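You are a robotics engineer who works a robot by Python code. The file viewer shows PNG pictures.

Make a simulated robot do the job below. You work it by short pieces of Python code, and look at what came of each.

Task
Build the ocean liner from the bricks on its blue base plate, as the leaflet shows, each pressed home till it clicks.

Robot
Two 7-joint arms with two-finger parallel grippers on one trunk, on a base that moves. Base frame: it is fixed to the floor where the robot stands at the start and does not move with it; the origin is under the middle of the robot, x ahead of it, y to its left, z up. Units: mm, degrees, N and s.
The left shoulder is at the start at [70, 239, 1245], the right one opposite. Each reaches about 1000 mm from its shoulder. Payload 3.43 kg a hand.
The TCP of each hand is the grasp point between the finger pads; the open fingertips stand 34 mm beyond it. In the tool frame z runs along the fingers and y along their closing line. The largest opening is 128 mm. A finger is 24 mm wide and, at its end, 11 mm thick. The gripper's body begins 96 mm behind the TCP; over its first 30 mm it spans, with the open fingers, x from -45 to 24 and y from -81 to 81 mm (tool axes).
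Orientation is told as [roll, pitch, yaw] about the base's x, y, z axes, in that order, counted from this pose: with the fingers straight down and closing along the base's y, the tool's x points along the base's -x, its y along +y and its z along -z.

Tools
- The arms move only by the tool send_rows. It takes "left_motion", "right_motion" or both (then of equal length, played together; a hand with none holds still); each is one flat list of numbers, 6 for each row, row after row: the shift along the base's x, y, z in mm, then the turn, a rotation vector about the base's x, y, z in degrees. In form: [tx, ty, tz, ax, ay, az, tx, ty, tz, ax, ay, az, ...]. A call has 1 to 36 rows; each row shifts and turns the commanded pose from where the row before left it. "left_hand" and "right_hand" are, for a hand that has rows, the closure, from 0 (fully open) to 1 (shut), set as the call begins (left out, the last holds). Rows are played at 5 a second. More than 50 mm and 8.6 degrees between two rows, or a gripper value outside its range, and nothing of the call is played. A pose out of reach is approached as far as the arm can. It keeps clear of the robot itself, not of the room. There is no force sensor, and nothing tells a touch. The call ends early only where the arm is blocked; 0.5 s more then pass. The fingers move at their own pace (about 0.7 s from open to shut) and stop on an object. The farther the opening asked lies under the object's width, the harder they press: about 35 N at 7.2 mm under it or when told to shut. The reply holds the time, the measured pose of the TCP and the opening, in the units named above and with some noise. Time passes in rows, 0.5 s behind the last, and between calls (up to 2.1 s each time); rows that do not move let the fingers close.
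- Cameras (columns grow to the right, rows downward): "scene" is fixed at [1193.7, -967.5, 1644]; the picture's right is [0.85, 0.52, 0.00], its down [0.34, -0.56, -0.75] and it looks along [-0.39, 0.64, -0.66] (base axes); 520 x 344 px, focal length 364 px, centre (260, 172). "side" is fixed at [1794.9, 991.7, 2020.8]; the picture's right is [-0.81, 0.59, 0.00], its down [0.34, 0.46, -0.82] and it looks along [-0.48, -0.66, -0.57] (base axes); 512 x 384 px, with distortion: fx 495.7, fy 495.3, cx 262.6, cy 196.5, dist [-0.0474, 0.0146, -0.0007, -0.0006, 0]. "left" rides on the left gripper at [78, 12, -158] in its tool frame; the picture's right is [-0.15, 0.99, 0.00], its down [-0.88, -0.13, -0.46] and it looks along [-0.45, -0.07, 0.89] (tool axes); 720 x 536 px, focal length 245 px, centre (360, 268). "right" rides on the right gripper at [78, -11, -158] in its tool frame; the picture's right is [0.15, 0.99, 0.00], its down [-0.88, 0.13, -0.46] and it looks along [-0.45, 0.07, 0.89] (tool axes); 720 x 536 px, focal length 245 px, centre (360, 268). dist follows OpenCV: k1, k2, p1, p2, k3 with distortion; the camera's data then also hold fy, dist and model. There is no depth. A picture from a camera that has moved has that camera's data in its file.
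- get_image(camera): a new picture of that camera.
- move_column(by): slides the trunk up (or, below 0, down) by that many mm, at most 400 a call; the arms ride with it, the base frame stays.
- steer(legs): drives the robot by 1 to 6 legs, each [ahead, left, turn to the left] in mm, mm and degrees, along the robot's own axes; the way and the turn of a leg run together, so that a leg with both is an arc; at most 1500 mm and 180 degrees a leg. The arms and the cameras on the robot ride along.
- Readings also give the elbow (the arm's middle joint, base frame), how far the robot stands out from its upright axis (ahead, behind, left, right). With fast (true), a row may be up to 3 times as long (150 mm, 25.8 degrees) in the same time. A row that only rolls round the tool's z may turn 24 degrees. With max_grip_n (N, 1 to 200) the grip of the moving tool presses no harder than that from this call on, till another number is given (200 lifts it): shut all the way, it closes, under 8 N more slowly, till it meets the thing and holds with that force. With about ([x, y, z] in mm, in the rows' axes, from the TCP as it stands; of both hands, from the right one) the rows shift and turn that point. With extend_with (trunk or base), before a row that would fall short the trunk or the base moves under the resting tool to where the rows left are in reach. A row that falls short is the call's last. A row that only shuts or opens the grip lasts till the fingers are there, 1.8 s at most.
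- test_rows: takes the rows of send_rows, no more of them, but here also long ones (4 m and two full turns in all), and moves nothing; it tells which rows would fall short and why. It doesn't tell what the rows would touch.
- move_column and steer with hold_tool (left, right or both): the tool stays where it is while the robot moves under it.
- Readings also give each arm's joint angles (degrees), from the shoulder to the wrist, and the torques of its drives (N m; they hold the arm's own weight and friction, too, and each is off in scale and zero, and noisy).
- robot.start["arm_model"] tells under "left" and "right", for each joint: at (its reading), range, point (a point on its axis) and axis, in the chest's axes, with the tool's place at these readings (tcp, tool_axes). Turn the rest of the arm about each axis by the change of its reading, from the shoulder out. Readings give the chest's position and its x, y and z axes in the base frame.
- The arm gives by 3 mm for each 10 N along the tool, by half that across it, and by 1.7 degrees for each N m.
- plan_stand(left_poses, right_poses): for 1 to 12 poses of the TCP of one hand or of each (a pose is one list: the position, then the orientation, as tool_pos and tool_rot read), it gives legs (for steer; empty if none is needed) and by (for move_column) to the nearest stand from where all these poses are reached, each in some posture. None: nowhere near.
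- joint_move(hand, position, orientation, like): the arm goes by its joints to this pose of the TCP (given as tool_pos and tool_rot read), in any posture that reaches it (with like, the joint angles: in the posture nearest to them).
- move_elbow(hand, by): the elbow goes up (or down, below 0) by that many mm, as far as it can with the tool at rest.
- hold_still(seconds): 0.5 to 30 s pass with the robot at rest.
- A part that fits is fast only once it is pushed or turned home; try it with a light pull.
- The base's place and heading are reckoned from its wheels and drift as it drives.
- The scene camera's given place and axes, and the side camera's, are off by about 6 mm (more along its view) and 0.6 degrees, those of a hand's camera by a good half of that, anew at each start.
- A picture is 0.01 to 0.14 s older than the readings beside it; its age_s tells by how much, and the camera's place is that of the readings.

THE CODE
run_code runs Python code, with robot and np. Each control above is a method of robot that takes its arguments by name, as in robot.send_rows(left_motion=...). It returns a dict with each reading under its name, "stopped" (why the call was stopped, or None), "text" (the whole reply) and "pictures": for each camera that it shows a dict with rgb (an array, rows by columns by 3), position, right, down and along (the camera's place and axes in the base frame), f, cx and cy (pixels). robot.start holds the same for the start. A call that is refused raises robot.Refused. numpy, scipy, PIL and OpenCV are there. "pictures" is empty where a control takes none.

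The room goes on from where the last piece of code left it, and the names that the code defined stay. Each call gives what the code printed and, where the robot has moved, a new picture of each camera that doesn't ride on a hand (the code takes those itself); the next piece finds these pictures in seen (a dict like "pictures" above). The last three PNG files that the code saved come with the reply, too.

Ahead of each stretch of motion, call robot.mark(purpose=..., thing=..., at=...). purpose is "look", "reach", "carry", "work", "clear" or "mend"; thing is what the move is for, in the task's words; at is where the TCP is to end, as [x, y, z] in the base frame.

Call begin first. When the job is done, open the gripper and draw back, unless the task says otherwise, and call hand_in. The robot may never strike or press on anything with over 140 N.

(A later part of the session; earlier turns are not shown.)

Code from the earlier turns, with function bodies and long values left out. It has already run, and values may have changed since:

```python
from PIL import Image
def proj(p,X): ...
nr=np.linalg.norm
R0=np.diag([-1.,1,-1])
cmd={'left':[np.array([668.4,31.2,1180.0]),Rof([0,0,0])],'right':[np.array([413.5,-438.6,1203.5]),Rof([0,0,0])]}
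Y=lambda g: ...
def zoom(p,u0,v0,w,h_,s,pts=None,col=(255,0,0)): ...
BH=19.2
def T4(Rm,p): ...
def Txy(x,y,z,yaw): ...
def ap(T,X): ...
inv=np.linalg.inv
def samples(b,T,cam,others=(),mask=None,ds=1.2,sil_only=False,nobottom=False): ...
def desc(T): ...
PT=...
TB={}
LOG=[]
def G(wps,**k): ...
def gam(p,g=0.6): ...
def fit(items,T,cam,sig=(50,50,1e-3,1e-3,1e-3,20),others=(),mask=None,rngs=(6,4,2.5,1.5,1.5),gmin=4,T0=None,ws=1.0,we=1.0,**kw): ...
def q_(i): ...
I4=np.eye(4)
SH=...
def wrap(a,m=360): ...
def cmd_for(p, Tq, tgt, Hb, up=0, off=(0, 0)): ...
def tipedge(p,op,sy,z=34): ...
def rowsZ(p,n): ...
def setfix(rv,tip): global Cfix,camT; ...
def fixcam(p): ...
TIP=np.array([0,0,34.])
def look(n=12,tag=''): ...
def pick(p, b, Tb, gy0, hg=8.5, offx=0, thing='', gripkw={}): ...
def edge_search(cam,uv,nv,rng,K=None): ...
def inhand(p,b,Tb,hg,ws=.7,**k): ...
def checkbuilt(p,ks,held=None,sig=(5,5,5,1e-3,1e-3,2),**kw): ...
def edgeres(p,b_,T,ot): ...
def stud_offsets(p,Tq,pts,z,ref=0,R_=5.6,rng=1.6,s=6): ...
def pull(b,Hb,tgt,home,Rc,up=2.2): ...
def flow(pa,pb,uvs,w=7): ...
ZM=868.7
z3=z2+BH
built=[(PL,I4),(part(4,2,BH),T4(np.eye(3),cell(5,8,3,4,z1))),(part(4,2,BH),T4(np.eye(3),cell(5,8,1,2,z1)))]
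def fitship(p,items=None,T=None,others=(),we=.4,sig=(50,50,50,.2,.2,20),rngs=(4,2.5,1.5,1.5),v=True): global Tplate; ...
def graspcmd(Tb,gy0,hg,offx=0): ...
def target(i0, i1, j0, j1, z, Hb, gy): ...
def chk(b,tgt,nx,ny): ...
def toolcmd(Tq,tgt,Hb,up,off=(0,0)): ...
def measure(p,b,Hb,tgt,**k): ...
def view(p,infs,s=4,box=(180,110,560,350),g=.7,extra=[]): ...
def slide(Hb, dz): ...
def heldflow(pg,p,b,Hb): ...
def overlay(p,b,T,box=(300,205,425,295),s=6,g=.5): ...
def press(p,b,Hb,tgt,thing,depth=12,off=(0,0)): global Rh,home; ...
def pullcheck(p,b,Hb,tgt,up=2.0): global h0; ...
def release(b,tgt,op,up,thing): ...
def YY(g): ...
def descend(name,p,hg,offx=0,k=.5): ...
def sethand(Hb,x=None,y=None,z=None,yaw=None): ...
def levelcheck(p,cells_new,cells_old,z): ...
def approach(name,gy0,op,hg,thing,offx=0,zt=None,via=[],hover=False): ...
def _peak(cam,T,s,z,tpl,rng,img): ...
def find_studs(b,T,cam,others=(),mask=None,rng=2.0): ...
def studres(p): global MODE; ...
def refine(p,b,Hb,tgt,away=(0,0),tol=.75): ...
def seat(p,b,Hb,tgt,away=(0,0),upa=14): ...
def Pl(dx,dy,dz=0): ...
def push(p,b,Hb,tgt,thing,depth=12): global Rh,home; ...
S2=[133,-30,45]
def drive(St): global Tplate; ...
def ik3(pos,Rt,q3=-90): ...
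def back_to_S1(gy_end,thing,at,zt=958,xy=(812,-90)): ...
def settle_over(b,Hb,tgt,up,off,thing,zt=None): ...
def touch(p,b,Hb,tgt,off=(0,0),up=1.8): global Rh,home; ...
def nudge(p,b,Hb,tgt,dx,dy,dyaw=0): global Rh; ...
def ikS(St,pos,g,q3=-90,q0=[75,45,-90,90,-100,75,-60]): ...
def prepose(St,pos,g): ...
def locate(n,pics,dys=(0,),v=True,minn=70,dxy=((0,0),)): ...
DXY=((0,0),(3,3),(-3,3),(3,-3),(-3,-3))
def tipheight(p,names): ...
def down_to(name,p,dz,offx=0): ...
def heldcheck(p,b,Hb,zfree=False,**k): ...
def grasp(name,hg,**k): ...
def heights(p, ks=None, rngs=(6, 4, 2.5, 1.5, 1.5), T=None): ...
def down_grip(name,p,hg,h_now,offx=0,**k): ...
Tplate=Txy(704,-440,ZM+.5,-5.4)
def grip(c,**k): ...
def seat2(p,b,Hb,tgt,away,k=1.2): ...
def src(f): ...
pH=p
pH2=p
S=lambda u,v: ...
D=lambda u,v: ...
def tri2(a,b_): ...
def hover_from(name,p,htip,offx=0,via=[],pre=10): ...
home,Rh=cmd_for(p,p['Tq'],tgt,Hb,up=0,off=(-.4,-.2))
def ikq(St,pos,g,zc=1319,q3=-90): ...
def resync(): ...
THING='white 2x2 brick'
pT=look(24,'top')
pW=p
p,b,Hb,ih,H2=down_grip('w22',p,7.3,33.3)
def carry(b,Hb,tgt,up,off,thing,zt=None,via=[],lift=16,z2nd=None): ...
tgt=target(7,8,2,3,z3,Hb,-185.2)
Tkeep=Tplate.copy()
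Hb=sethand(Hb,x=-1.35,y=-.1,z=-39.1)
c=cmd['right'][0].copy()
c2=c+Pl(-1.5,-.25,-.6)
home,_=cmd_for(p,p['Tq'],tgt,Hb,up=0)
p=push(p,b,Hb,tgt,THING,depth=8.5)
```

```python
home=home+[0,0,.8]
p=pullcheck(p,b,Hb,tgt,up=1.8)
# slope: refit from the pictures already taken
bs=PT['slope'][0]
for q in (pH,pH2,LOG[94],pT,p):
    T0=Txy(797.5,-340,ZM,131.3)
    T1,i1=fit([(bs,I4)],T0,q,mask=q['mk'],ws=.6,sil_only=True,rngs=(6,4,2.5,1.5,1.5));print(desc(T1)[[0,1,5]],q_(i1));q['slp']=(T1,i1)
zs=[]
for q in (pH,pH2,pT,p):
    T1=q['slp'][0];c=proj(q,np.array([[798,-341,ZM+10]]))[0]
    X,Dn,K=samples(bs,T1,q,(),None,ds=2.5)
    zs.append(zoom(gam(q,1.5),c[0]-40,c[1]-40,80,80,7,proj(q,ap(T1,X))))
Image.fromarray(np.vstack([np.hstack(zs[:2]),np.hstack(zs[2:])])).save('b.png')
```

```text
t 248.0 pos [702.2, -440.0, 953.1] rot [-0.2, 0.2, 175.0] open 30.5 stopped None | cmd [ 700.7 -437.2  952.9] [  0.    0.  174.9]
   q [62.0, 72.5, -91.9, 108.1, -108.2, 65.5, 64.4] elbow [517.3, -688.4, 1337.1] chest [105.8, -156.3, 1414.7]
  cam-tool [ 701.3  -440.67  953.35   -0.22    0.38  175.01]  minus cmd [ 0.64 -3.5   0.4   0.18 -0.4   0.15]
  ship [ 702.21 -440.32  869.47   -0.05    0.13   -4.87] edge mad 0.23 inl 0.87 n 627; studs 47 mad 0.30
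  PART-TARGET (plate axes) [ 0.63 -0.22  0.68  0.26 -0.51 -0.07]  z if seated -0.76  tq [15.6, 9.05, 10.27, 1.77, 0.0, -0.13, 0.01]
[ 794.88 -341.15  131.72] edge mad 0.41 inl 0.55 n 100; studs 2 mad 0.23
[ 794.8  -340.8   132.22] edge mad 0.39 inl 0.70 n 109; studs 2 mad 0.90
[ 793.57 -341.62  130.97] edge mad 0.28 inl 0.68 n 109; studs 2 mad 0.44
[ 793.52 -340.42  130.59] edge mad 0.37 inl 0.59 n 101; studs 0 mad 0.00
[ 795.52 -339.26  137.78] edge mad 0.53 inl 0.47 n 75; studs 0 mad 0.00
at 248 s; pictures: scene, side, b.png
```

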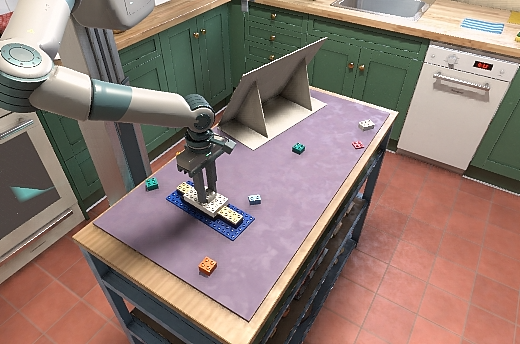

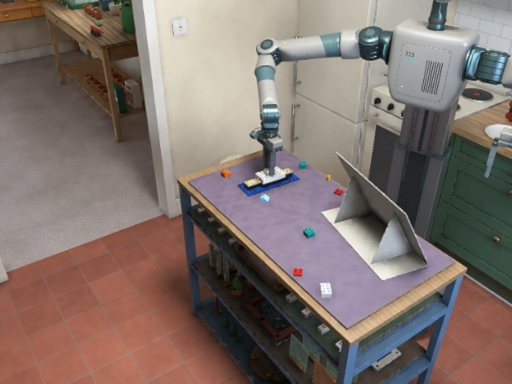

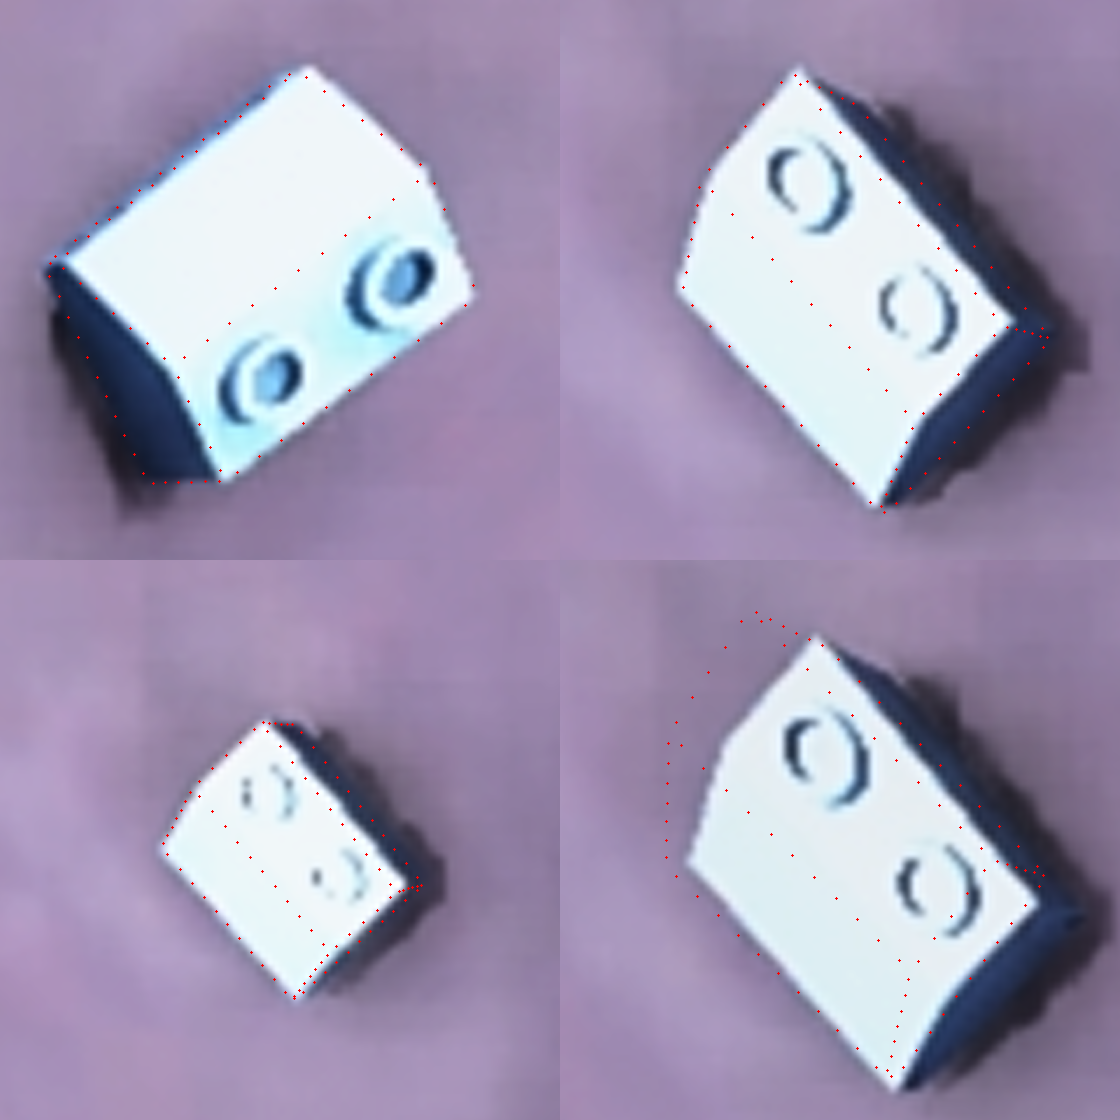

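```python
release(b,tgt,52,28,THING)
THING='light-blue slope'
TB['slope']=Txy(794.6,-341,ZM,131.8)
p0=cmd['right'][0];pc_,Rc_=graspcmd(TB['slope'],-48.2,7.5,-2)
vv=[([*(p0[:2]+.55*(pc_[:2]-p0[:2])),p0[2]-2],Y(-185+.6*137))]
approach('slope',-48.2,52,7.5,THING,offx=-2,zt=ZM+34+46,via=vv,hover=True)
p=look(24,'over slope')
locate('slope',[p],dys=(0,-3,3),dxy=DXY,minn=40)
tipheight(p,['slope'])
def tipref(p):
    Tq,iq=fit(built,Tplate,p,mask=p['mk'],sig=(50,50,50,.3,.3,20),rngs=(8,6,4,2.5,1.5,1.5),sil_only=True,we=.4)
    h_=ap(inv(Tq),ap(p['T'],TIP))[2]+.3;print('    tips above mat by the ship %.2f'%h_,desc(Tq),q_(iq),iq['sd'][2].round(2));return h_
try: tipref(p);heights(p)
except Exception as e: print(e)
Image.fromarray(gam(p,.8)['rgb'] if isinstance(gam(p,.8),dict) else gam(p,.8)).resize((1440,1072),Image.BICUBIC).save('b.png')
Image.fromarray(overlay(p,bs,TB['slope'],box=(305,205,415,290),s=9,g=1.2)).save('a.png')
```

```text
t 249.6 pos [701.6, -440.0, 981.3] rot [-0.1, 0.3, 174.9] open 52.3 stopped None | cmd [ 700.7 -437.2  980.9] [  0.    0.  174.9]
   q [63.8, 74.0, -90.3, 110.4, -106.7, 68.6, 64.3] elbow [511.2, -691.2, 1346.7] chest [105.6, -156.1, 1414.8]
t 253.7 pos [796.7, -343.3, 935.5] rot [-0.2, 0.1, -48.1] open 52.3 stopped None | cmd [ 795.1 -340.   935.4] [  0.    0.  -48.2]
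   q [68.8, 54.7, -96.0, 88.8, -102.5, 66.9, -74.7] elbow [602.4, -581.9, 1313.6] chest [104.9, -155.9, 1414.9]
  cam-tool [ 796.08 -343.93  936.64   -0.31    0.29  -48.12]  minus cmd [ 0.95 -3.94  1.24  0.01  0.43  0.08]
   slope over slope [ 794.09 -343.93  132.22] edge mad 0.10 inl 0.99 n 96; studs 2 mad 0.43
    slope tips above mat 38.2 +- 1.4 edge mad 0.36 inl 0.58 n 142; studs 2 mad 0.61
    by readings 33.9, 32.8
    tips above mat by the ship 33.20 [ 702.77 -440.92  869.01    0.2    -0.25   -4.75] edge mad 0.18 inl 0.92 n 772; studs 45 mad 0.25 0.17
  heights 0: -0.1(0.1,16) 7: -0.3(0.4,1) 8: -0.0(0.1,4) 9: 0.1(0.1,6) 10: 0.1(0.1,4) 11: 0.2(0.4,2) 12: 0.0(0.2,8) 13: 0.1(0.2,4) | edge mad 0.19 inl 0.92 n 772; studs 45 mad 0.26
at 254 s; pictures: scene, side, b.png, a.png
```

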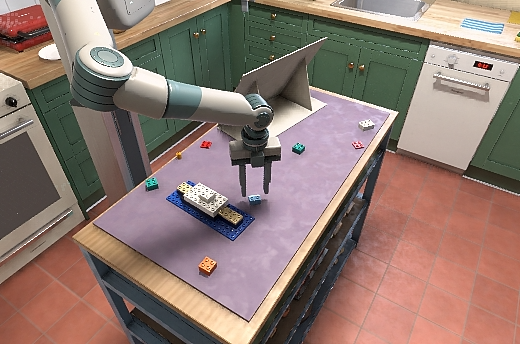

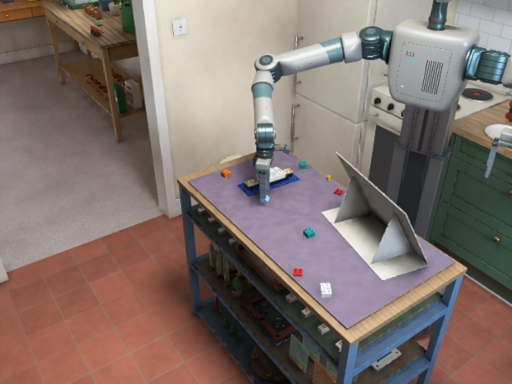

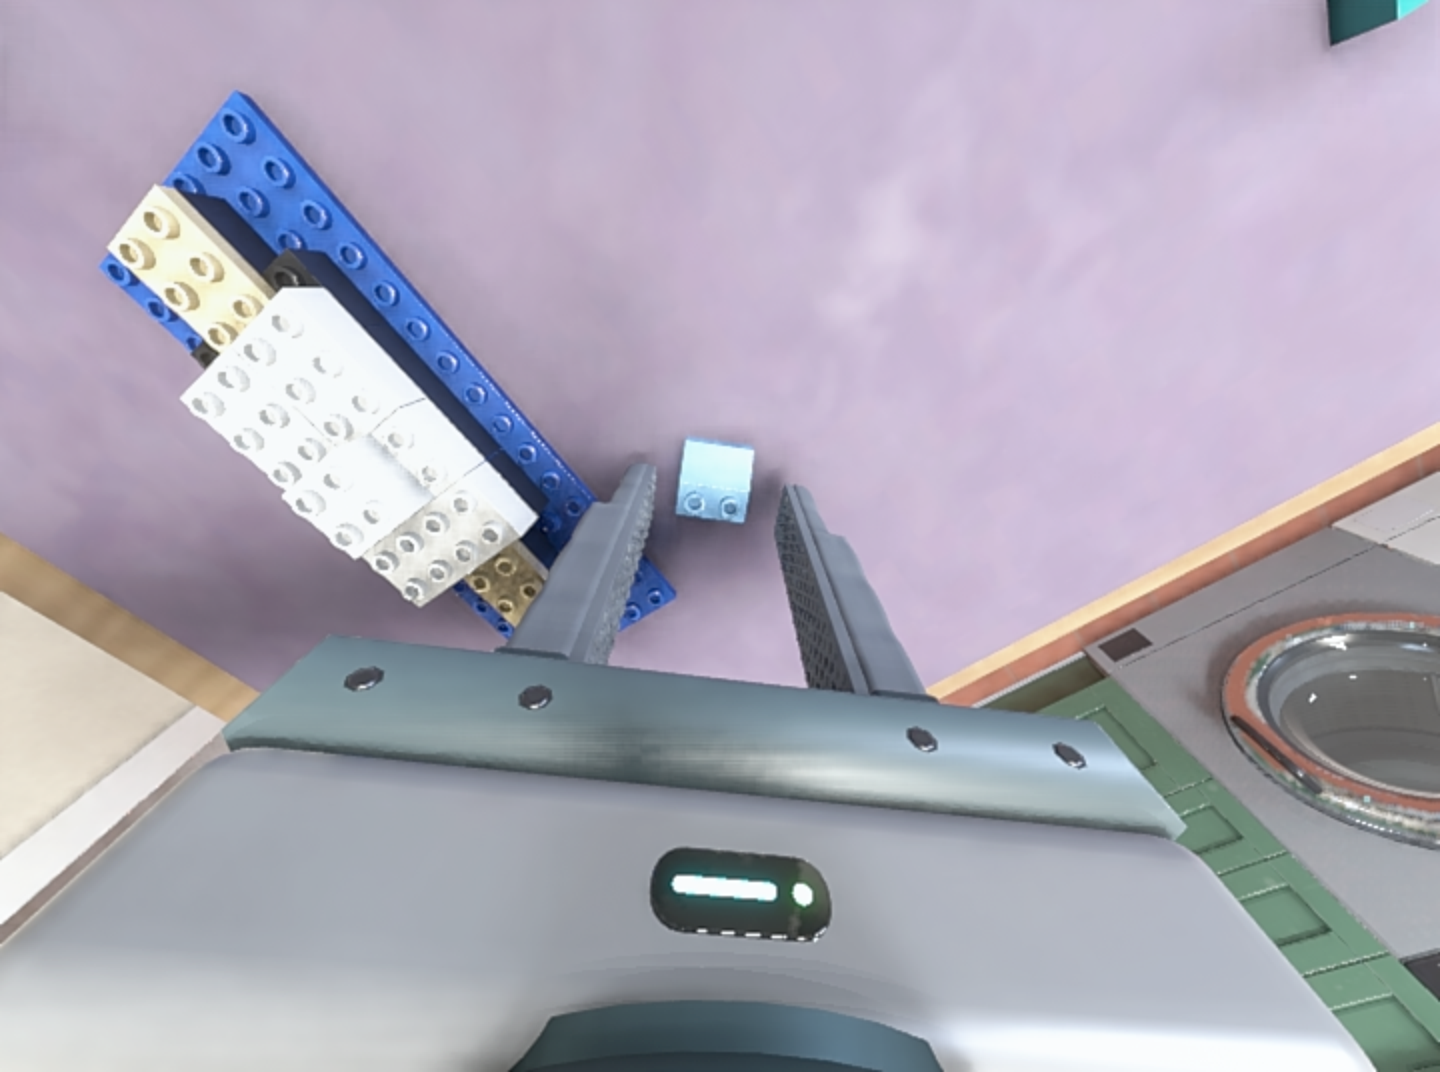

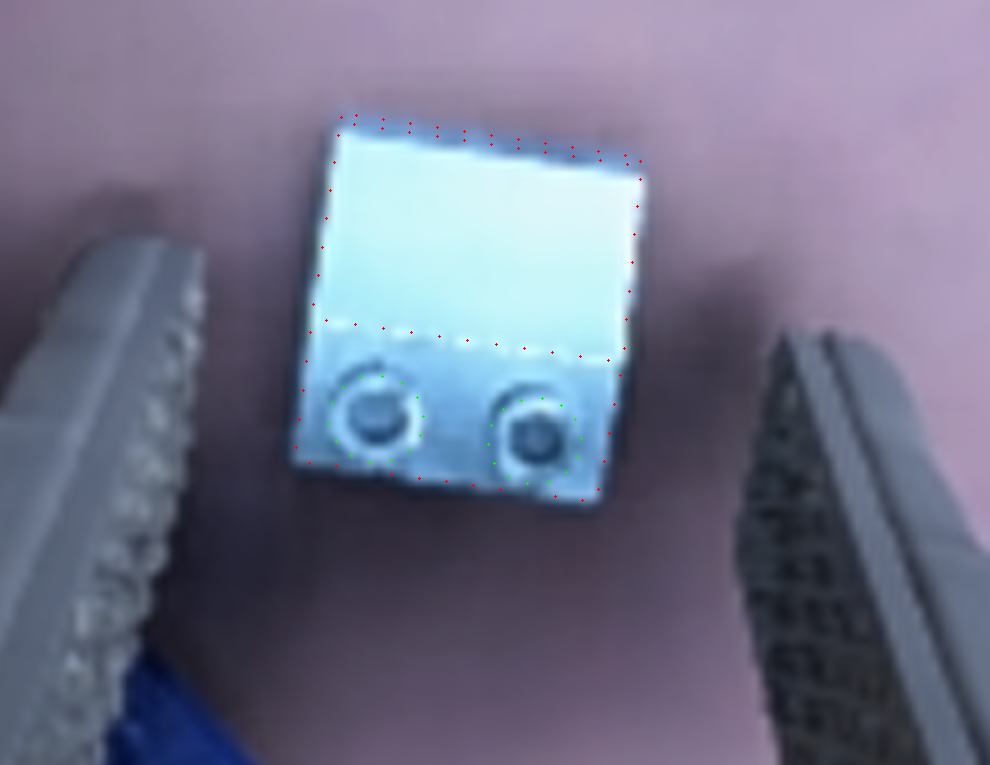

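```python
bs['lip']=6.4
locate('slope',[p],dys=(0,),minn=40);tipheight(p,['slope']);pS=p
p,b,Hb,ih,H2=down_grip('slope',p,8.0,33.2,offx=-2)
H3,_=heldcheck(p,b,Hb,True,sil_only=False)
hs=tipref(p)
Image.fromarray(overlay(p,b,p['T']@H3,box=(305,205,415,290),s=9,g=1.2)).save('a.png')
```

```text
slope over slope [ 794.12 -343.98  132.13] edge mad 0.07 inl 0.90 n 93; studs 2 mad 0.46
    slope tips above mat 33.8 +- 1.0 edge mad 0.14 inl 0.83 n 139; studs 2 mad 0.42
    by readings 33.9, 32.8
t 254.9 pos [796.1, -345.5, 909.8] rot [-0.4, 0.2, -47.9] open 52.3 stopped None | cmd [ 794.8 -341.5  910.2] [  0.    0.  -47.9]
   q [68.1, 53.5, -98.4, 86.3, -102.3, 63.8, -75.8] elbow [603.6, -577.4, 1304.3] chest [107.1, -156.3, 1412.6]
t 255.8 pos [796.0, -345.4, 909.8] rot [-0.4, 0.2, -47.8] open 30.5 stopped None | cmd [ 794.8 -341.5  910.2] [  0.    0.  -47.9]
   q [68.1, 53.4, -98.3, 86.3, -102.3, 63.8, -75.8] elbow [603.6, -577.4, 1304.3] chest [107.0, -156.4, 1412.6]
  cam-tool [ 796.36 -344.67  909.46   -0.4     0.34  -47.71]  minus cmd [ 1.59 -3.15 -0.74 -0.02  0.53  0.24]
  in hand [  0.05  -0.07 -42.    -0.    -0.   179.92] edge mad 0.04 inl 0.93 n 28; studs 0 mad 0.00
  held now [  0.02  -0.11 -41.92  -0.    -0.   179.86] edge mad 0.04 inl 0.93 n 28; studs 0 mad 0.00
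  held now [ -1.72   0.08 -42.07  -0.    -0.   179.81] edge mad 0.33 inl 0.73 n 86; studs 0 mad 0.00
    tips above mat by the ship 6.21 [ 702.95 -439.57  869.1     0.22   -0.04   -4.78] edge mad 0.24 inl 0.86 n 723; studs 45 mad 0.29 0.14
at 256 s; pictures: scene, side, a.png
```

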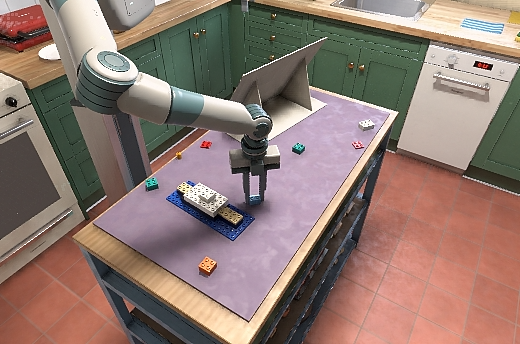

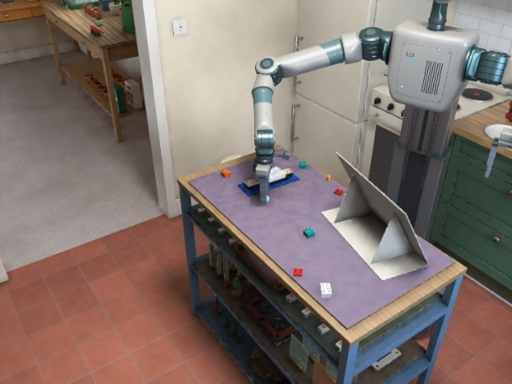

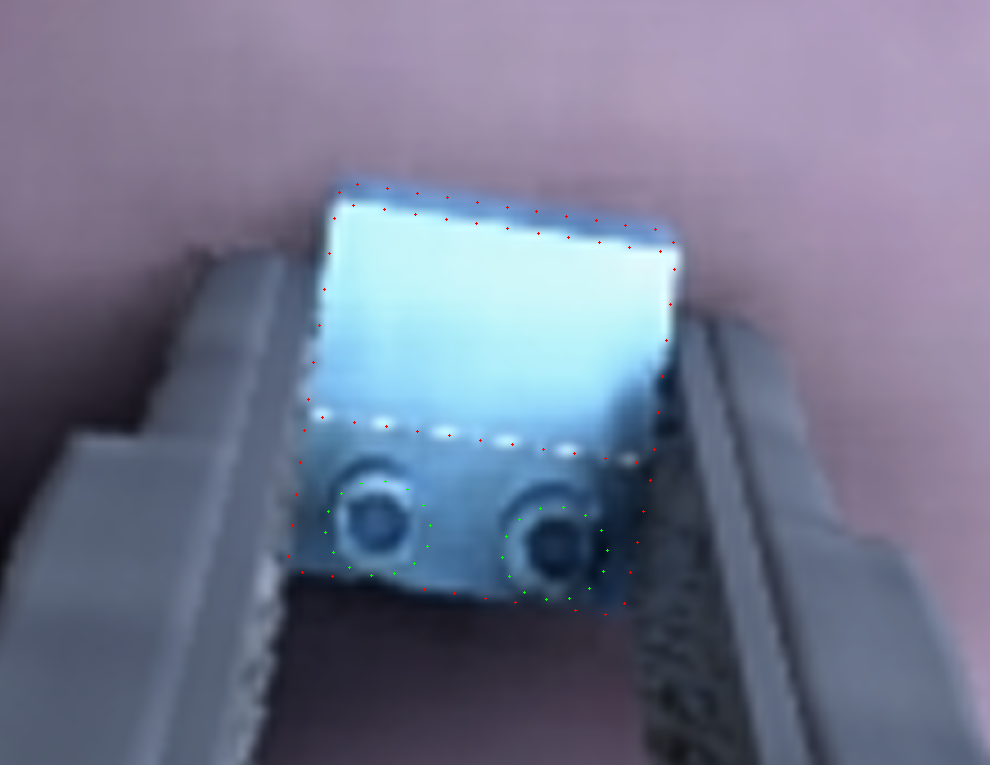

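```python
Hb=sethand(H3,x=-2.6,y=-.1,z=-40.3,yaw=180)
H5,i5=heldcheck(p,b,Hb,False,sil_only=False)
Th,ih=fit([(b,I4)],p['T']@H5,p,mask=None,ws=1,rngs=(1.5,1.5),sig=(5,5,1e-3,1e-3,1e-3,1),we=0.01);print('studs only',desc(T4(R0,[0,0,0])@inv(p['T'])@Th),q_(ih))
Image.fromarray(overlay(p,b,p['T']@H5,box=(305,205,415,290),s=9,g=1.2)).save('b.png')
Hb=sethand(H5,y=-.1)
tgt=target(9,10,2,3,z3,Hb,-184.8);print(desc(tgt));assert abs(wrap(desc(tgt)[5]))<1
p=carry(b,Hb,tgt,BH+SH+5,(2,0),THING,z2nd=cmd['right'][0][2]+58)
fitship(p,others=[(b,p['T']@Hb)],rngs=(8,6,4,2));measure(p,b,Hb,tgt)
H3,_=heldcheck(p,b,Hb,True,sil_only=False);H4,_=heldcheck(p,b,Hb,False,sil_only=False)
Image.fromarray(overlay(p,b,p['T']@Hb,box=(305,205,415,290),s=9,g=1.2)).save('a.png')
```

```text
held now [ -2.65  -0.07 -40.3   -0.    -0.   179.91] edge mad 0.20 inl 0.90 n 86; studs 0 mad 0.00
studs only [ -3.13  -0.07 -40.3   -0.    -0.   179.89] edge mad 0.43 inl 0.55 n 137; studs 2 mad 0.36
[32.   0.  44.1  0.   0.   0. ]
t 260.7 pos [733.2, -444.3, 983.9] rot [-0.2, 0.2, 175.0] open 30.5 stopped None | cmd [ 732.6 -440.6  983.6] [  0.    0.  175.2]
   q [64.9, 72.0, -89.2, 104.5, -104.0, 69.4, 59.6] elbow [527.6, -683.6, 1344.3] chest [104.3, -156.0, 1413.7]
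  cam-tool [ 733.34 -444.87  983.48   -0.14    0.29  175.17]  minus cmd [ 0.71 -4.29 -0.12  0.12 -0.3  -0.05]
  ship [ 702.18 -440.68  869.25   -0.06    0.07   -5.  ] edge mad 0.20 inl 0.95 n 583; studs 42 mad 0.26
  ship [ 702.18 -440.68  869.25   -0.06    0.08   -4.99] edge mad 0.20 inl 0.94 n 583; studs 43 mad 0.26
  PART-TARGET (plate axes) [ 2.16 -1.33 29.89  0.2  -0.36  0.08]  z if seated 25.08  tq [16.06, 8.83, 10.12, 1.21, 0.1, -0.08, -0.02]
  held now [ -2.07   0.04 -41.82  -0.     0.   179.79] edge mad 0.12 inl 0.99 n 80; studs 0 mad 0.00
  held now [ -2.63  -0.04 -40.3   -0.     0.   179.79] edge mad 0.21 inl 0.95 n 80; studs 0 mad 0.00
at 261 s; pictures: scene, side, b.png, a.png
```

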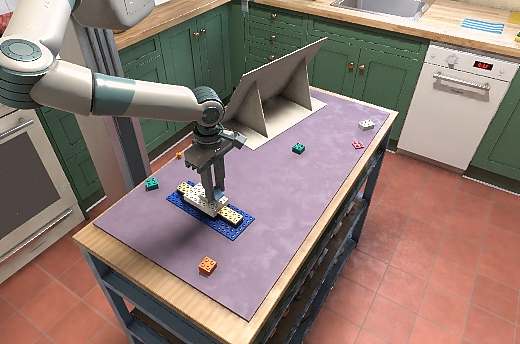

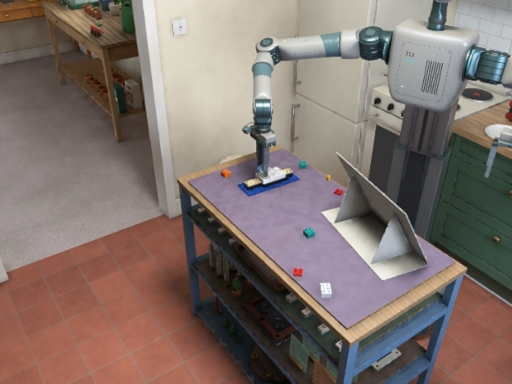

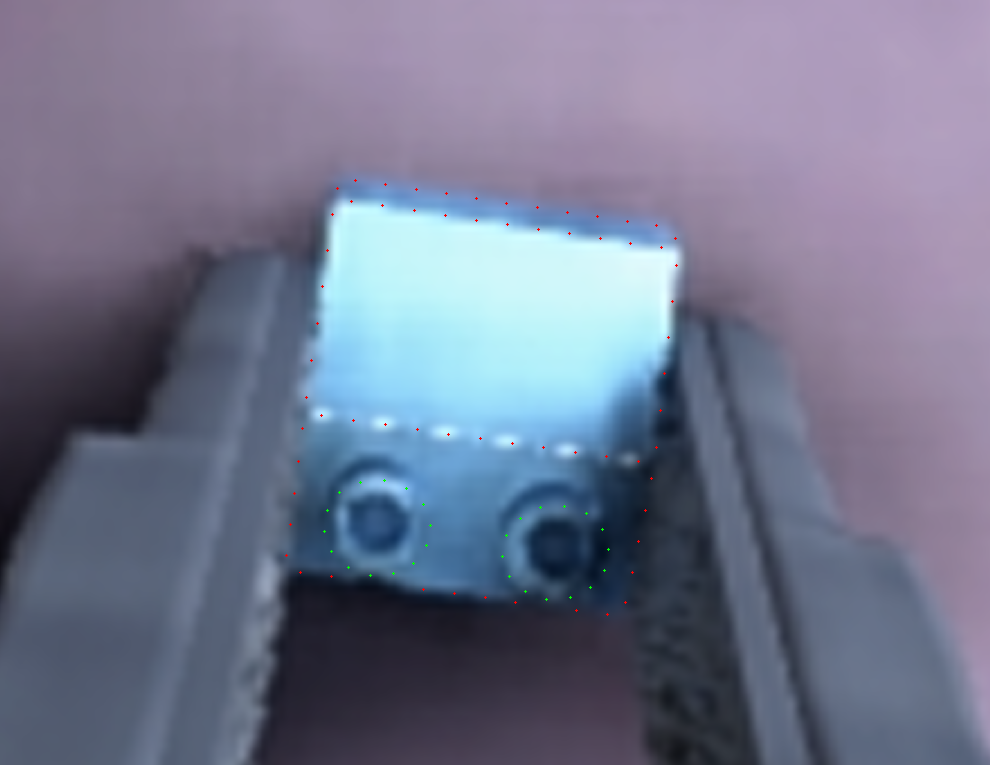

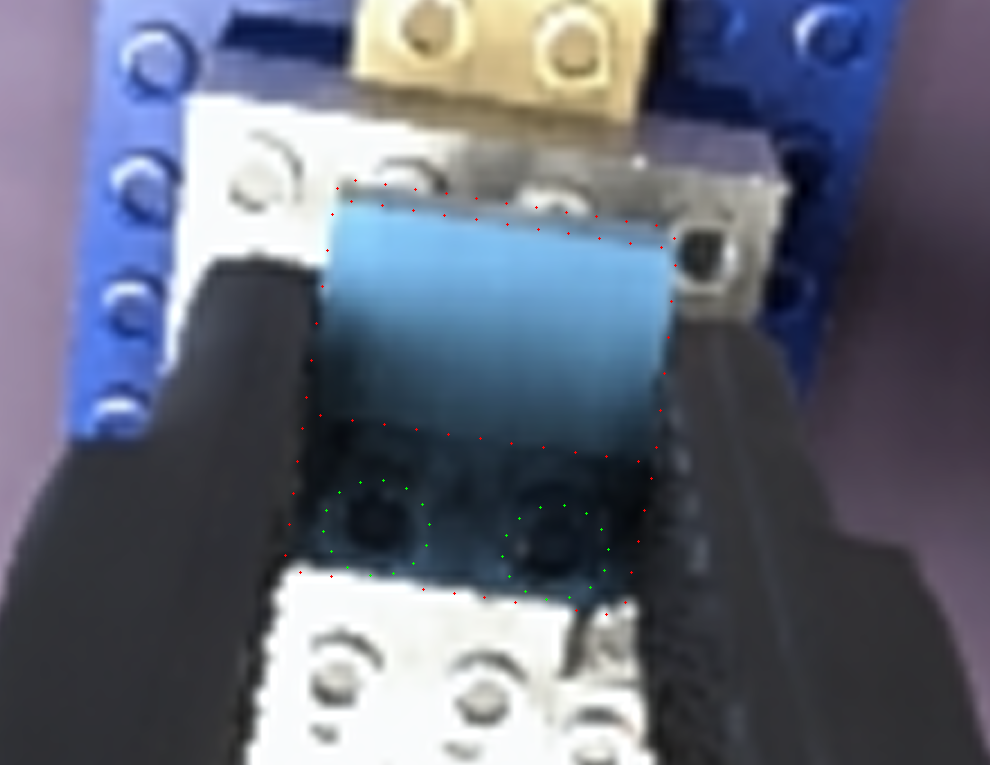

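```python
Hb=sethand(Hb,x=-2.62,y=-.08,z=-40.4,yaw=179.85);measure(p,b,Hb,tgt)
p=seat(p,b,Hb,tgt,away=(1.2,0))
```

```text
ship [ 702.18 -440.68  869.25   -0.06    0.08   -4.99] edge mad 0.20 inl 0.94 n 583; studs 43 mad 0.26
  PART-TARGET (plate axes) [ 2.13 -1.35 29.79  0.2  -0.36  0.02]  z if seated 25.06  tq [16.06, 8.83, 10.12, 1.21, 0.1, -0.08, -0.02]
t 262.7 pos [730.9, -441.0, 959.6] rot [-0.2, 0.2, 175.0] open 30.5 stopped None | cmd [ 731.  -439.1  959.8] [  0.    0.  175.2]
   q [62.6, 70.7, -89.8, 103.0, -105.6, 67.0, 60.1] elbow [527.3, -679.7, 1336.8] chest [104.3, -156.0, 1413.7]
  cam-tool [ 731.92 -442.68  960.38   -0.24    0.27  175.16]  minus cmd [ 0.97 -3.57  0.57  0.22 -0.29 -0.05]
  ship [ 702.9  -440.53  870.5    -0.05    0.07   -4.85] edge mad 0.23 inl 0.92 n 529; studs 47 mad 0.26
  PART-TARGET (plate axes) [-0.15  0.52  5.44  0.29 -0.35 -0.14]  z if seated 5.63  tq [16.2, 8.88, 9.83, 1.94, 0.08, 0.0, 0.0]
at 263 s; pictures: scene, side
```

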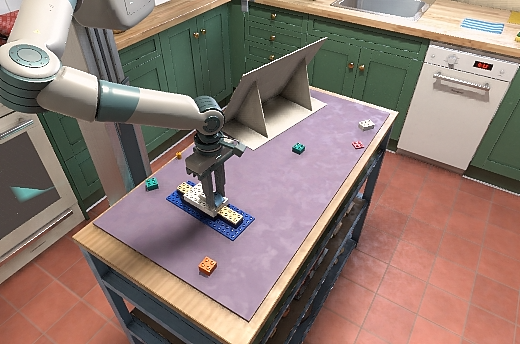

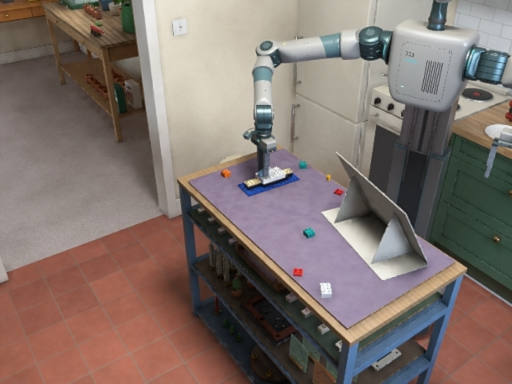

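```python
p=touch(p,b,Hb,tgt,off=(-0.05,-0.15))
```

```text
t 264.0 pos [731.5, -441.3, 959.0] rot [-0.1, 0.3, 175.0] open 30.5 stopped None | cmd [ 731.  -439.8  956.2] [  0.    0.  175.4]
   q [62.4, 70.6, -89.8, 102.9, -105.8, 66.9, 60.2] elbow [526.6, -677.1, 1337.0] chest [105.6, -157.0, 1414.1]
  cam-tool [ 730.95 -442.36  958.74   -0.05    0.48  175.17]  minus cmd [-0.03 -2.56  2.57  0.01 -0.48 -0.18]
  ship [ 701.98 -440.41  869.7    -0.11    0.08   -4.86] edge mad 0.22 inl 0.92 n 519; studs 47 mad 0.25
  PART-TARGET (plate axes) [-0.07  0.53  4.61  0.16 -0.56 -0.13]  z if seated 4.59  tq [15.05, 8.32, 8.54, 0.63, -0.05, -0.06, 0.02]
at 264 s; pictures: scene, side
```

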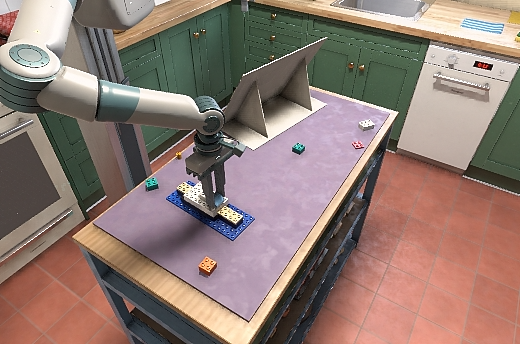

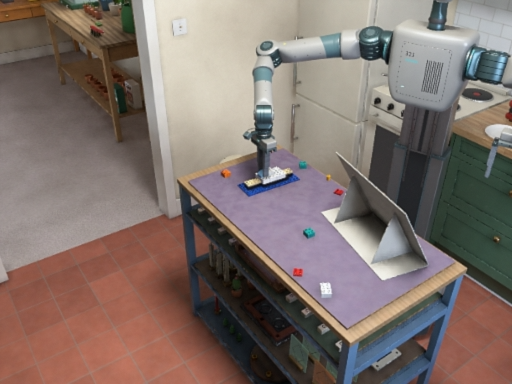

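```python
p=nudge(p,b,Hb,tgt,0,-1.0)
```

```text
t 264.9 pos [731.5, -441.5, 959.0] rot [-0.2, 0.3, 175.0] open 30.5 stopped None | cmd [ 730.9 -440.8  956.2] [  0.    0.  175.4]
   q [62.4, 70.7, -89.7, 102.9, -105.6, 66.7, 60.0] elbow [526.5, -676.5, 1332.6] chest [105.8, -156.8, 1414.0]
  cam-tool [ 731.51 -442.29  959.15   -0.24    0.45  175.21]  minus cmd [ 0.6  -1.5   2.98  0.2  -0.46 -0.14]
  ship [ 702.49 -440.11  870.18   -0.06    0.1    -4.84] edge mad 0.21 inl 0.92 n 518; studs 48 mad 0.27
  PART-TARGET (plate axes) [-0.06  0.48  4.55  0.3  -0.55 -0.1 ]  z if seated 4.53  tq [14.24, 9.76, 8.75, 0.23, -0.19, 0.13, -0.02]
at 265 s; pictures: scene, side
```

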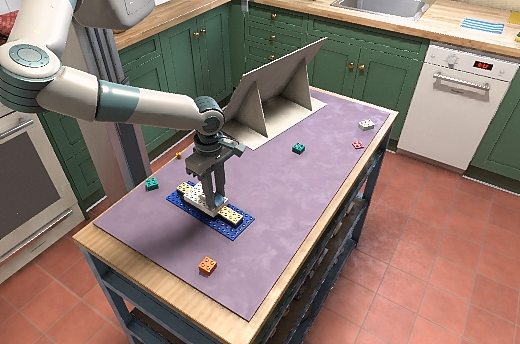

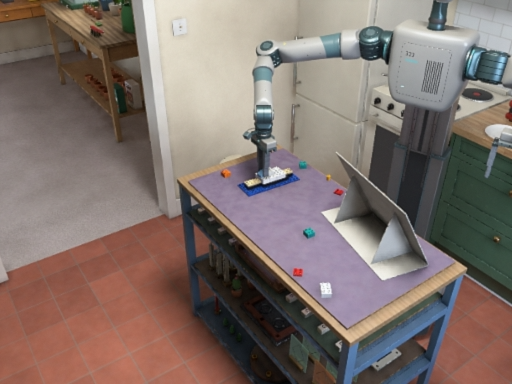

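```python
c=cmd['right'][0]+[0,0,1.5]
G([(c,Rh)]+rowsZ(c,3));p=look(16,'touch');measure(p,b,Hb,tgt)
```

```text
t 265.8 pos [731.0, -442.4, 958.3] rot [-0.2, 0.1, 175.0] open 30.5 stopped None | cmd [ 730.9 -440.8  957.7] [  0.    0.  175.4]
   q [62.4, 70.8, -89.7, 102.8, -105.5, 66.7, 59.9] elbow [526.5, -676.5, 1332.6] chest [105.7, -156.7, 1414.8]
  cam-tool [ 731.38 -443.98  958.75   -0.3     0.29  175.21]  minus cmd [ 0.47 -3.19  1.08  0.28 -0.31 -0.14]
  ship [ 702.53 -440.95  870.56   -0.02    0.03   -4.89] edge mad 0.21 inl 0.94 n 526; studs 49 mad 0.28
  PART-TARGET (plate axes) [-0.2  -0.27  3.73  0.32 -0.32 -0.05]  z if seated 4.31  tq [16.09, 9.66, 9.48, 1.13, 0.05, 0.02, -0.03]
at 266 s; pictures: scene, side
```

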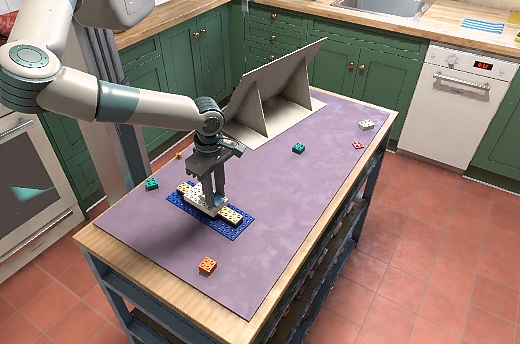

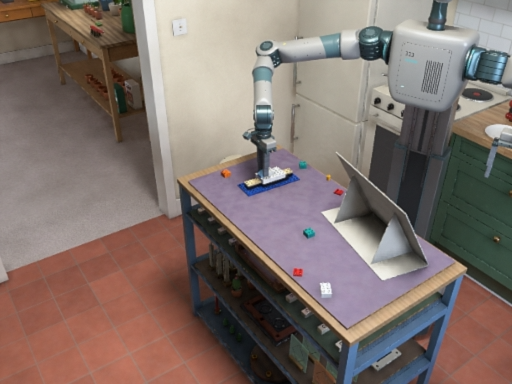

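```python
p=push(p,b,Hb,tgt,THING,depth=9.5)
Image.fromarray(overlay(p,b,p['Tq']@tgt,box=(305,205,415,290),s=9,g=1.0)).save('b.png')
```

```text
t 267.1 pos [731.0, -443.2, 953.6] rot [-0.2, 0.3, 175.0] open 30.5 stopped None | cmd [ 730.9 -440.8  944.9] [  0.    0.  175.4]
   q [64.9, 70.5, -93.2, 102.3, -105.1, 65.4, 60.0] elbow [528.0, -676.4, 1336.2] chest [103.4, -156.4, 1411.3]
  cam-tool [ 731.26 -441.91  954.67   -0.27    0.43  175.13]  minus cmd [ 0.36 -1.11  9.79  0.23 -0.45 -0.21]
  ship [ 702.19 -438.94  870.16   -0.05    0.1    -4.95] edge mad 0.24 inl 0.91 n 514; studs 48 mad 0.26
  PART-TARGET (plate axes) [ 0.06 -0.21  0.08  0.31 -0.53 -0.07]  z if seated 0.00  tq [8.68, 5.88, 4.06, 0.26, 0.1, -0.48, -0.03]
at 267 s; pictures: scene, side, b.png
```

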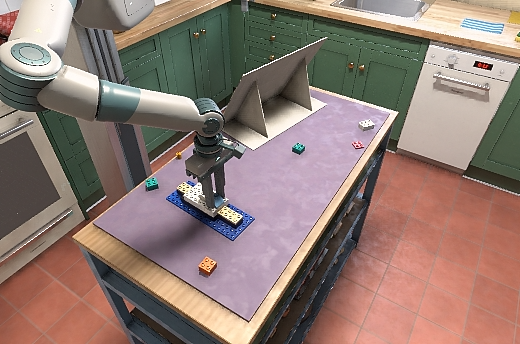

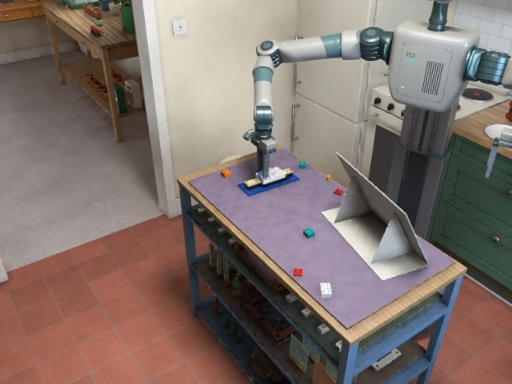

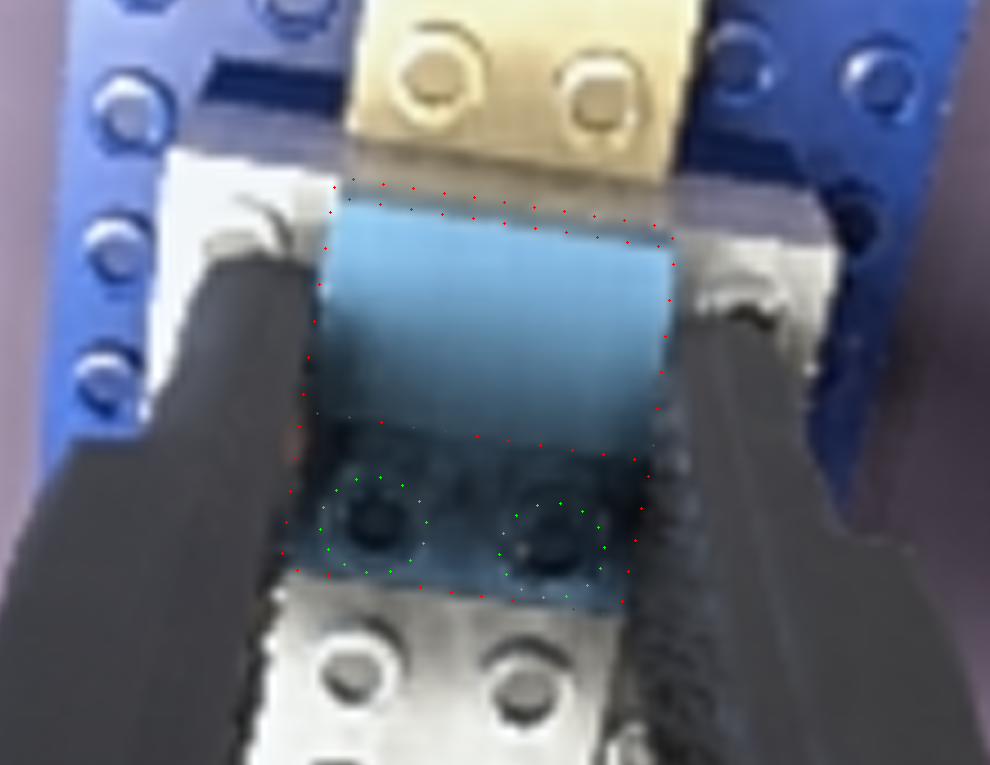

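```python
p=pullcheck(p,b,Hb,tgt,up=1.8)
print(ikq(S2,[948,193.5,910],-124.6,1412)[:3],ikq(S2,[948,193.5,945],-124.6,1412)[:3])
```

```text
t 268.5 pos [730.3, -443.0, 954.3] rot [-0.2, 0.2, 175.0] open 30.5 stopped None | cmd [ 730.9 -440.8  954.5] [  0.    0.  175.4]
   q [64.8, 70.8, -93.0, 103.0, -105.2, 65.7, 60.3] elbow [526.7, -678.6, 1336.7] chest [106.3, -155.8, 1410.4]
  cam-tool [ 732.46 -443.3   954.07   -0.23    0.28  175.29]  minus cmd [ 1.55 -2.5  -0.38  0.2  -0.3  -0.06]
  ship [ 703.24 -440.44  869.54   -0.07    0.1    -4.78] edge mad 0.23 inl 0.92 n 514; studs 48 mad 0.24
  PART-TARGET (plate axes) [ 0.09 -0.21  0.11  0.29 -0.38 -0.08]  z if seated -0.05  tq [17.25, 7.69, 10.26, 0.88, 0.04, 0.11, -0.07]
([68, 32, -90, 42, -94, 68, 0], np.float64(0.0), [163, 165]) ([71, 35, -90, 48, -94, 71, 3], np.float64(0.0), [184, 189])
at 269 s; pictures: scene, side
```

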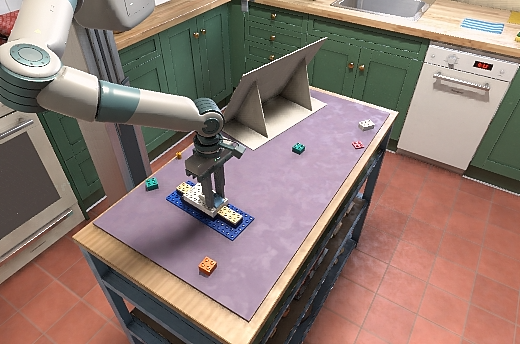

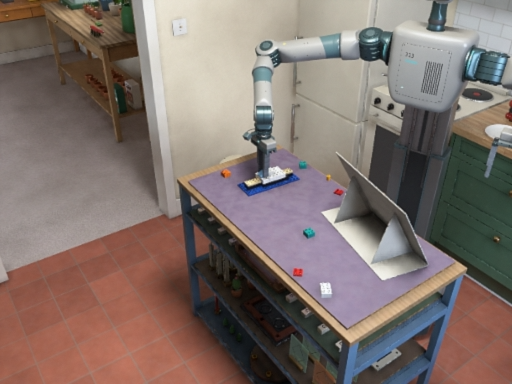

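```python
release(b,tgt,52,27,THING)
THING='third white 2x3 brick'
robot.mark(purpose='reach',thing=THING,at=[948.,193.,910.])
pp_,Rp_=prepose(S2,[946,193,ZM+34+40],-124.6);p0=cmd['right'][0]
G([([*(p0[:2]+.3*(pp_[:2]-p0[:2])),p0[2]-3],Y(-185+.3*36)),(pp_,Rp_)],astep=8.4)
r=drive(S2);resync()
p=look(16,'over w23c')
locate('w23c',[p],dys=(0,-3,3),dxy=DXY,minn=40);tipheight(p,['w23c'])
view(p,[p['last'][1]],s=3,box=(160,60,560,400))
```

```text
t 270.1 pos [732.7, -443.4, 982.5] rot [-0.2, 0.1, 175.0] open 52.4 stopped None | cmd [ 730.9 -440.8  981.5] [  0.    0.  175.4]
   q [66.8, 72.1, -91.5, 104.9, -103.7, 68.9, 60.1] elbow [525.2, -682.6, 1347.4] chest [105.9, -155.8, 1410.4]
t 272.2 pos [935.6, -301.1, 943.3] rot [-0.1, 0.3, -149.7] open 52.4 stopped None | cmd [ 934.2 -299.7  942.7] [   0.     0.  -149.6]
   q [70.0, 36.1, -88.4, 49.7, -95.9, 71.4, 3.9] elbow [648.3, -451.4, 1289.9] chest [106.2, -156.8, 1414.7]
base [130.2, -31.4, 45.0] None
t 274.4 pos [948.5, 197.2, 942.5] rot [0.1, 0.2, -124.5] open 52.4 stopped None | cmd [943.2 191.7 942.7] [   0.     0.  -124.6]
   q [70.0, 36.0, -88.4, 49.7, -96.0, 71.3, 3.9] elbow [753.8, -65.4, 1288.6] chest [134.4, -23.8, 1413.9]
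  cam-tool [ 948.95  196.82  943.71    0.11    0.3  -124.56]  minus cmd [ 1.25 -2.88  0.21  0.19 -0.26  0.04]
   w23c over w23c [947.5  192.93  55.24] edge mad 0.09 inl 1.00 n 140; studs 6 mad 0.44
    w23c tips above mat 40.3 +- 0.8 edge mad 0.11 inl 0.93 n 163; studs 6 mad 0.41
    by readings 41.0, 39.8
at 274 s; pictures: scene, side, a.png
```

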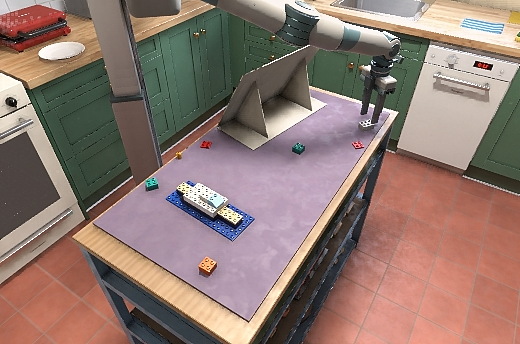

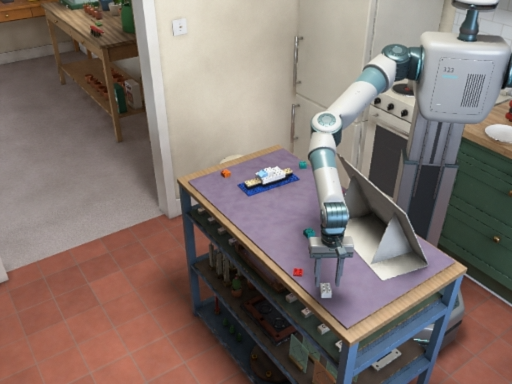

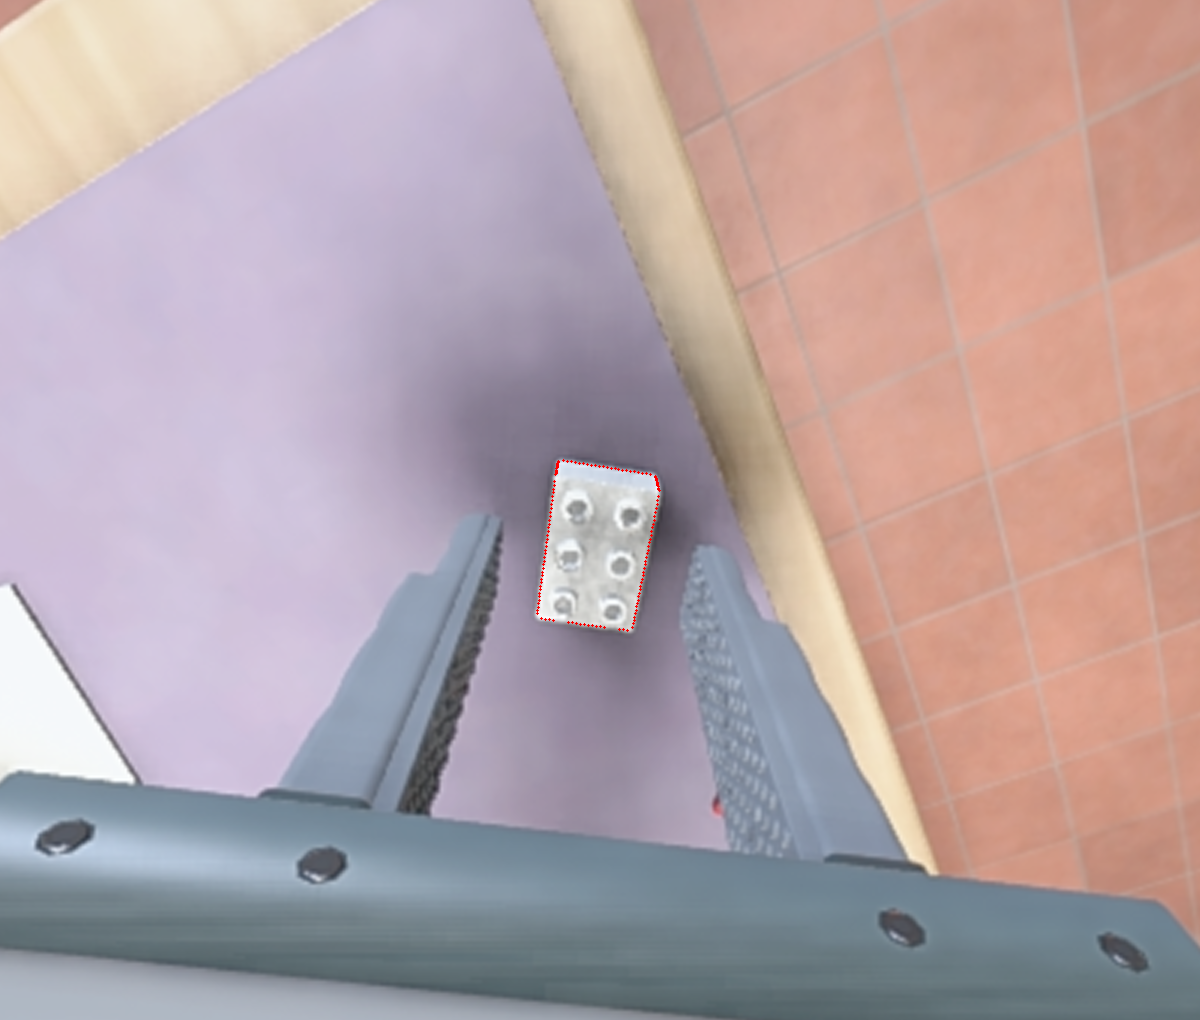

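```python
p,b,Hb,ih,H2=down_grip('w23c',p,9.0,40.2)
H3,_=heldcheck(p,b,Hb,True,sil_only=False)
tipheight(p,['w23c'])
Image.fromarray(overlay(p,b,p['T']@H3,box=(305,195,415,300),s=8,g=1.2)).save('a.png')
```

```text
t 275.6 pos [946.5, 193.9, 912.6] rot [0.0, 0.2, -124.6] open 52.4 stopped None | cmd [946.1 195.7 912.3] [   0.     0.  -124.8]
   q [67.5, 34.4, -88.3, 46.0, -96.0, 68.8, 2.0] elbow [747.7, -59.4, 1270.6] chest [136.1, -24.1, 1415.1]
t 276.8 pos [946.4, 193.9, 912.4] rot [0.1, 0.1, -124.6] open 30.6 stopped None | cmd [946.1 195.7 912.3] [   0.     0.  -124.8]
   q [67.5, 34.2, -88.3, 45.8, -95.9, 68.9, 1.9] elbow [745.7, -58.7, 1273.7] chest [136.0, -24.3, 1415.1]
  cam-tool [ 946.45  192.79  911.8    -0.05    0.29 -124.5 ]  minus cmd [ 0.35 -2.92 -0.5   0.26 -0.12  0.29]
  in hand [ -0.49  -0.26 -43.    -0.     0.   179.79] edge mad 0.10 inl 1.00 n 73; studs 4 mad 0.41
  held now [ -0.43  -0.26 -43.15  -0.     0.   179.75] edge mad 0.10 inl 1.00 n 73; studs 4 mad 0.38
  held now [ -0.3   -0.25 -43.32  -0.     0.   179.78] edge mad 0.09 inl 0.96 n 96; studs 4 mad 0.42
    w23c tips above mat 9.4 +- 0.7 edge mad 0.10 inl 0.93 n 96; studs 4 mad 0.37
    by readings 9.1, 9.7
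at 277 s; pictures: scene, side, a.png
```

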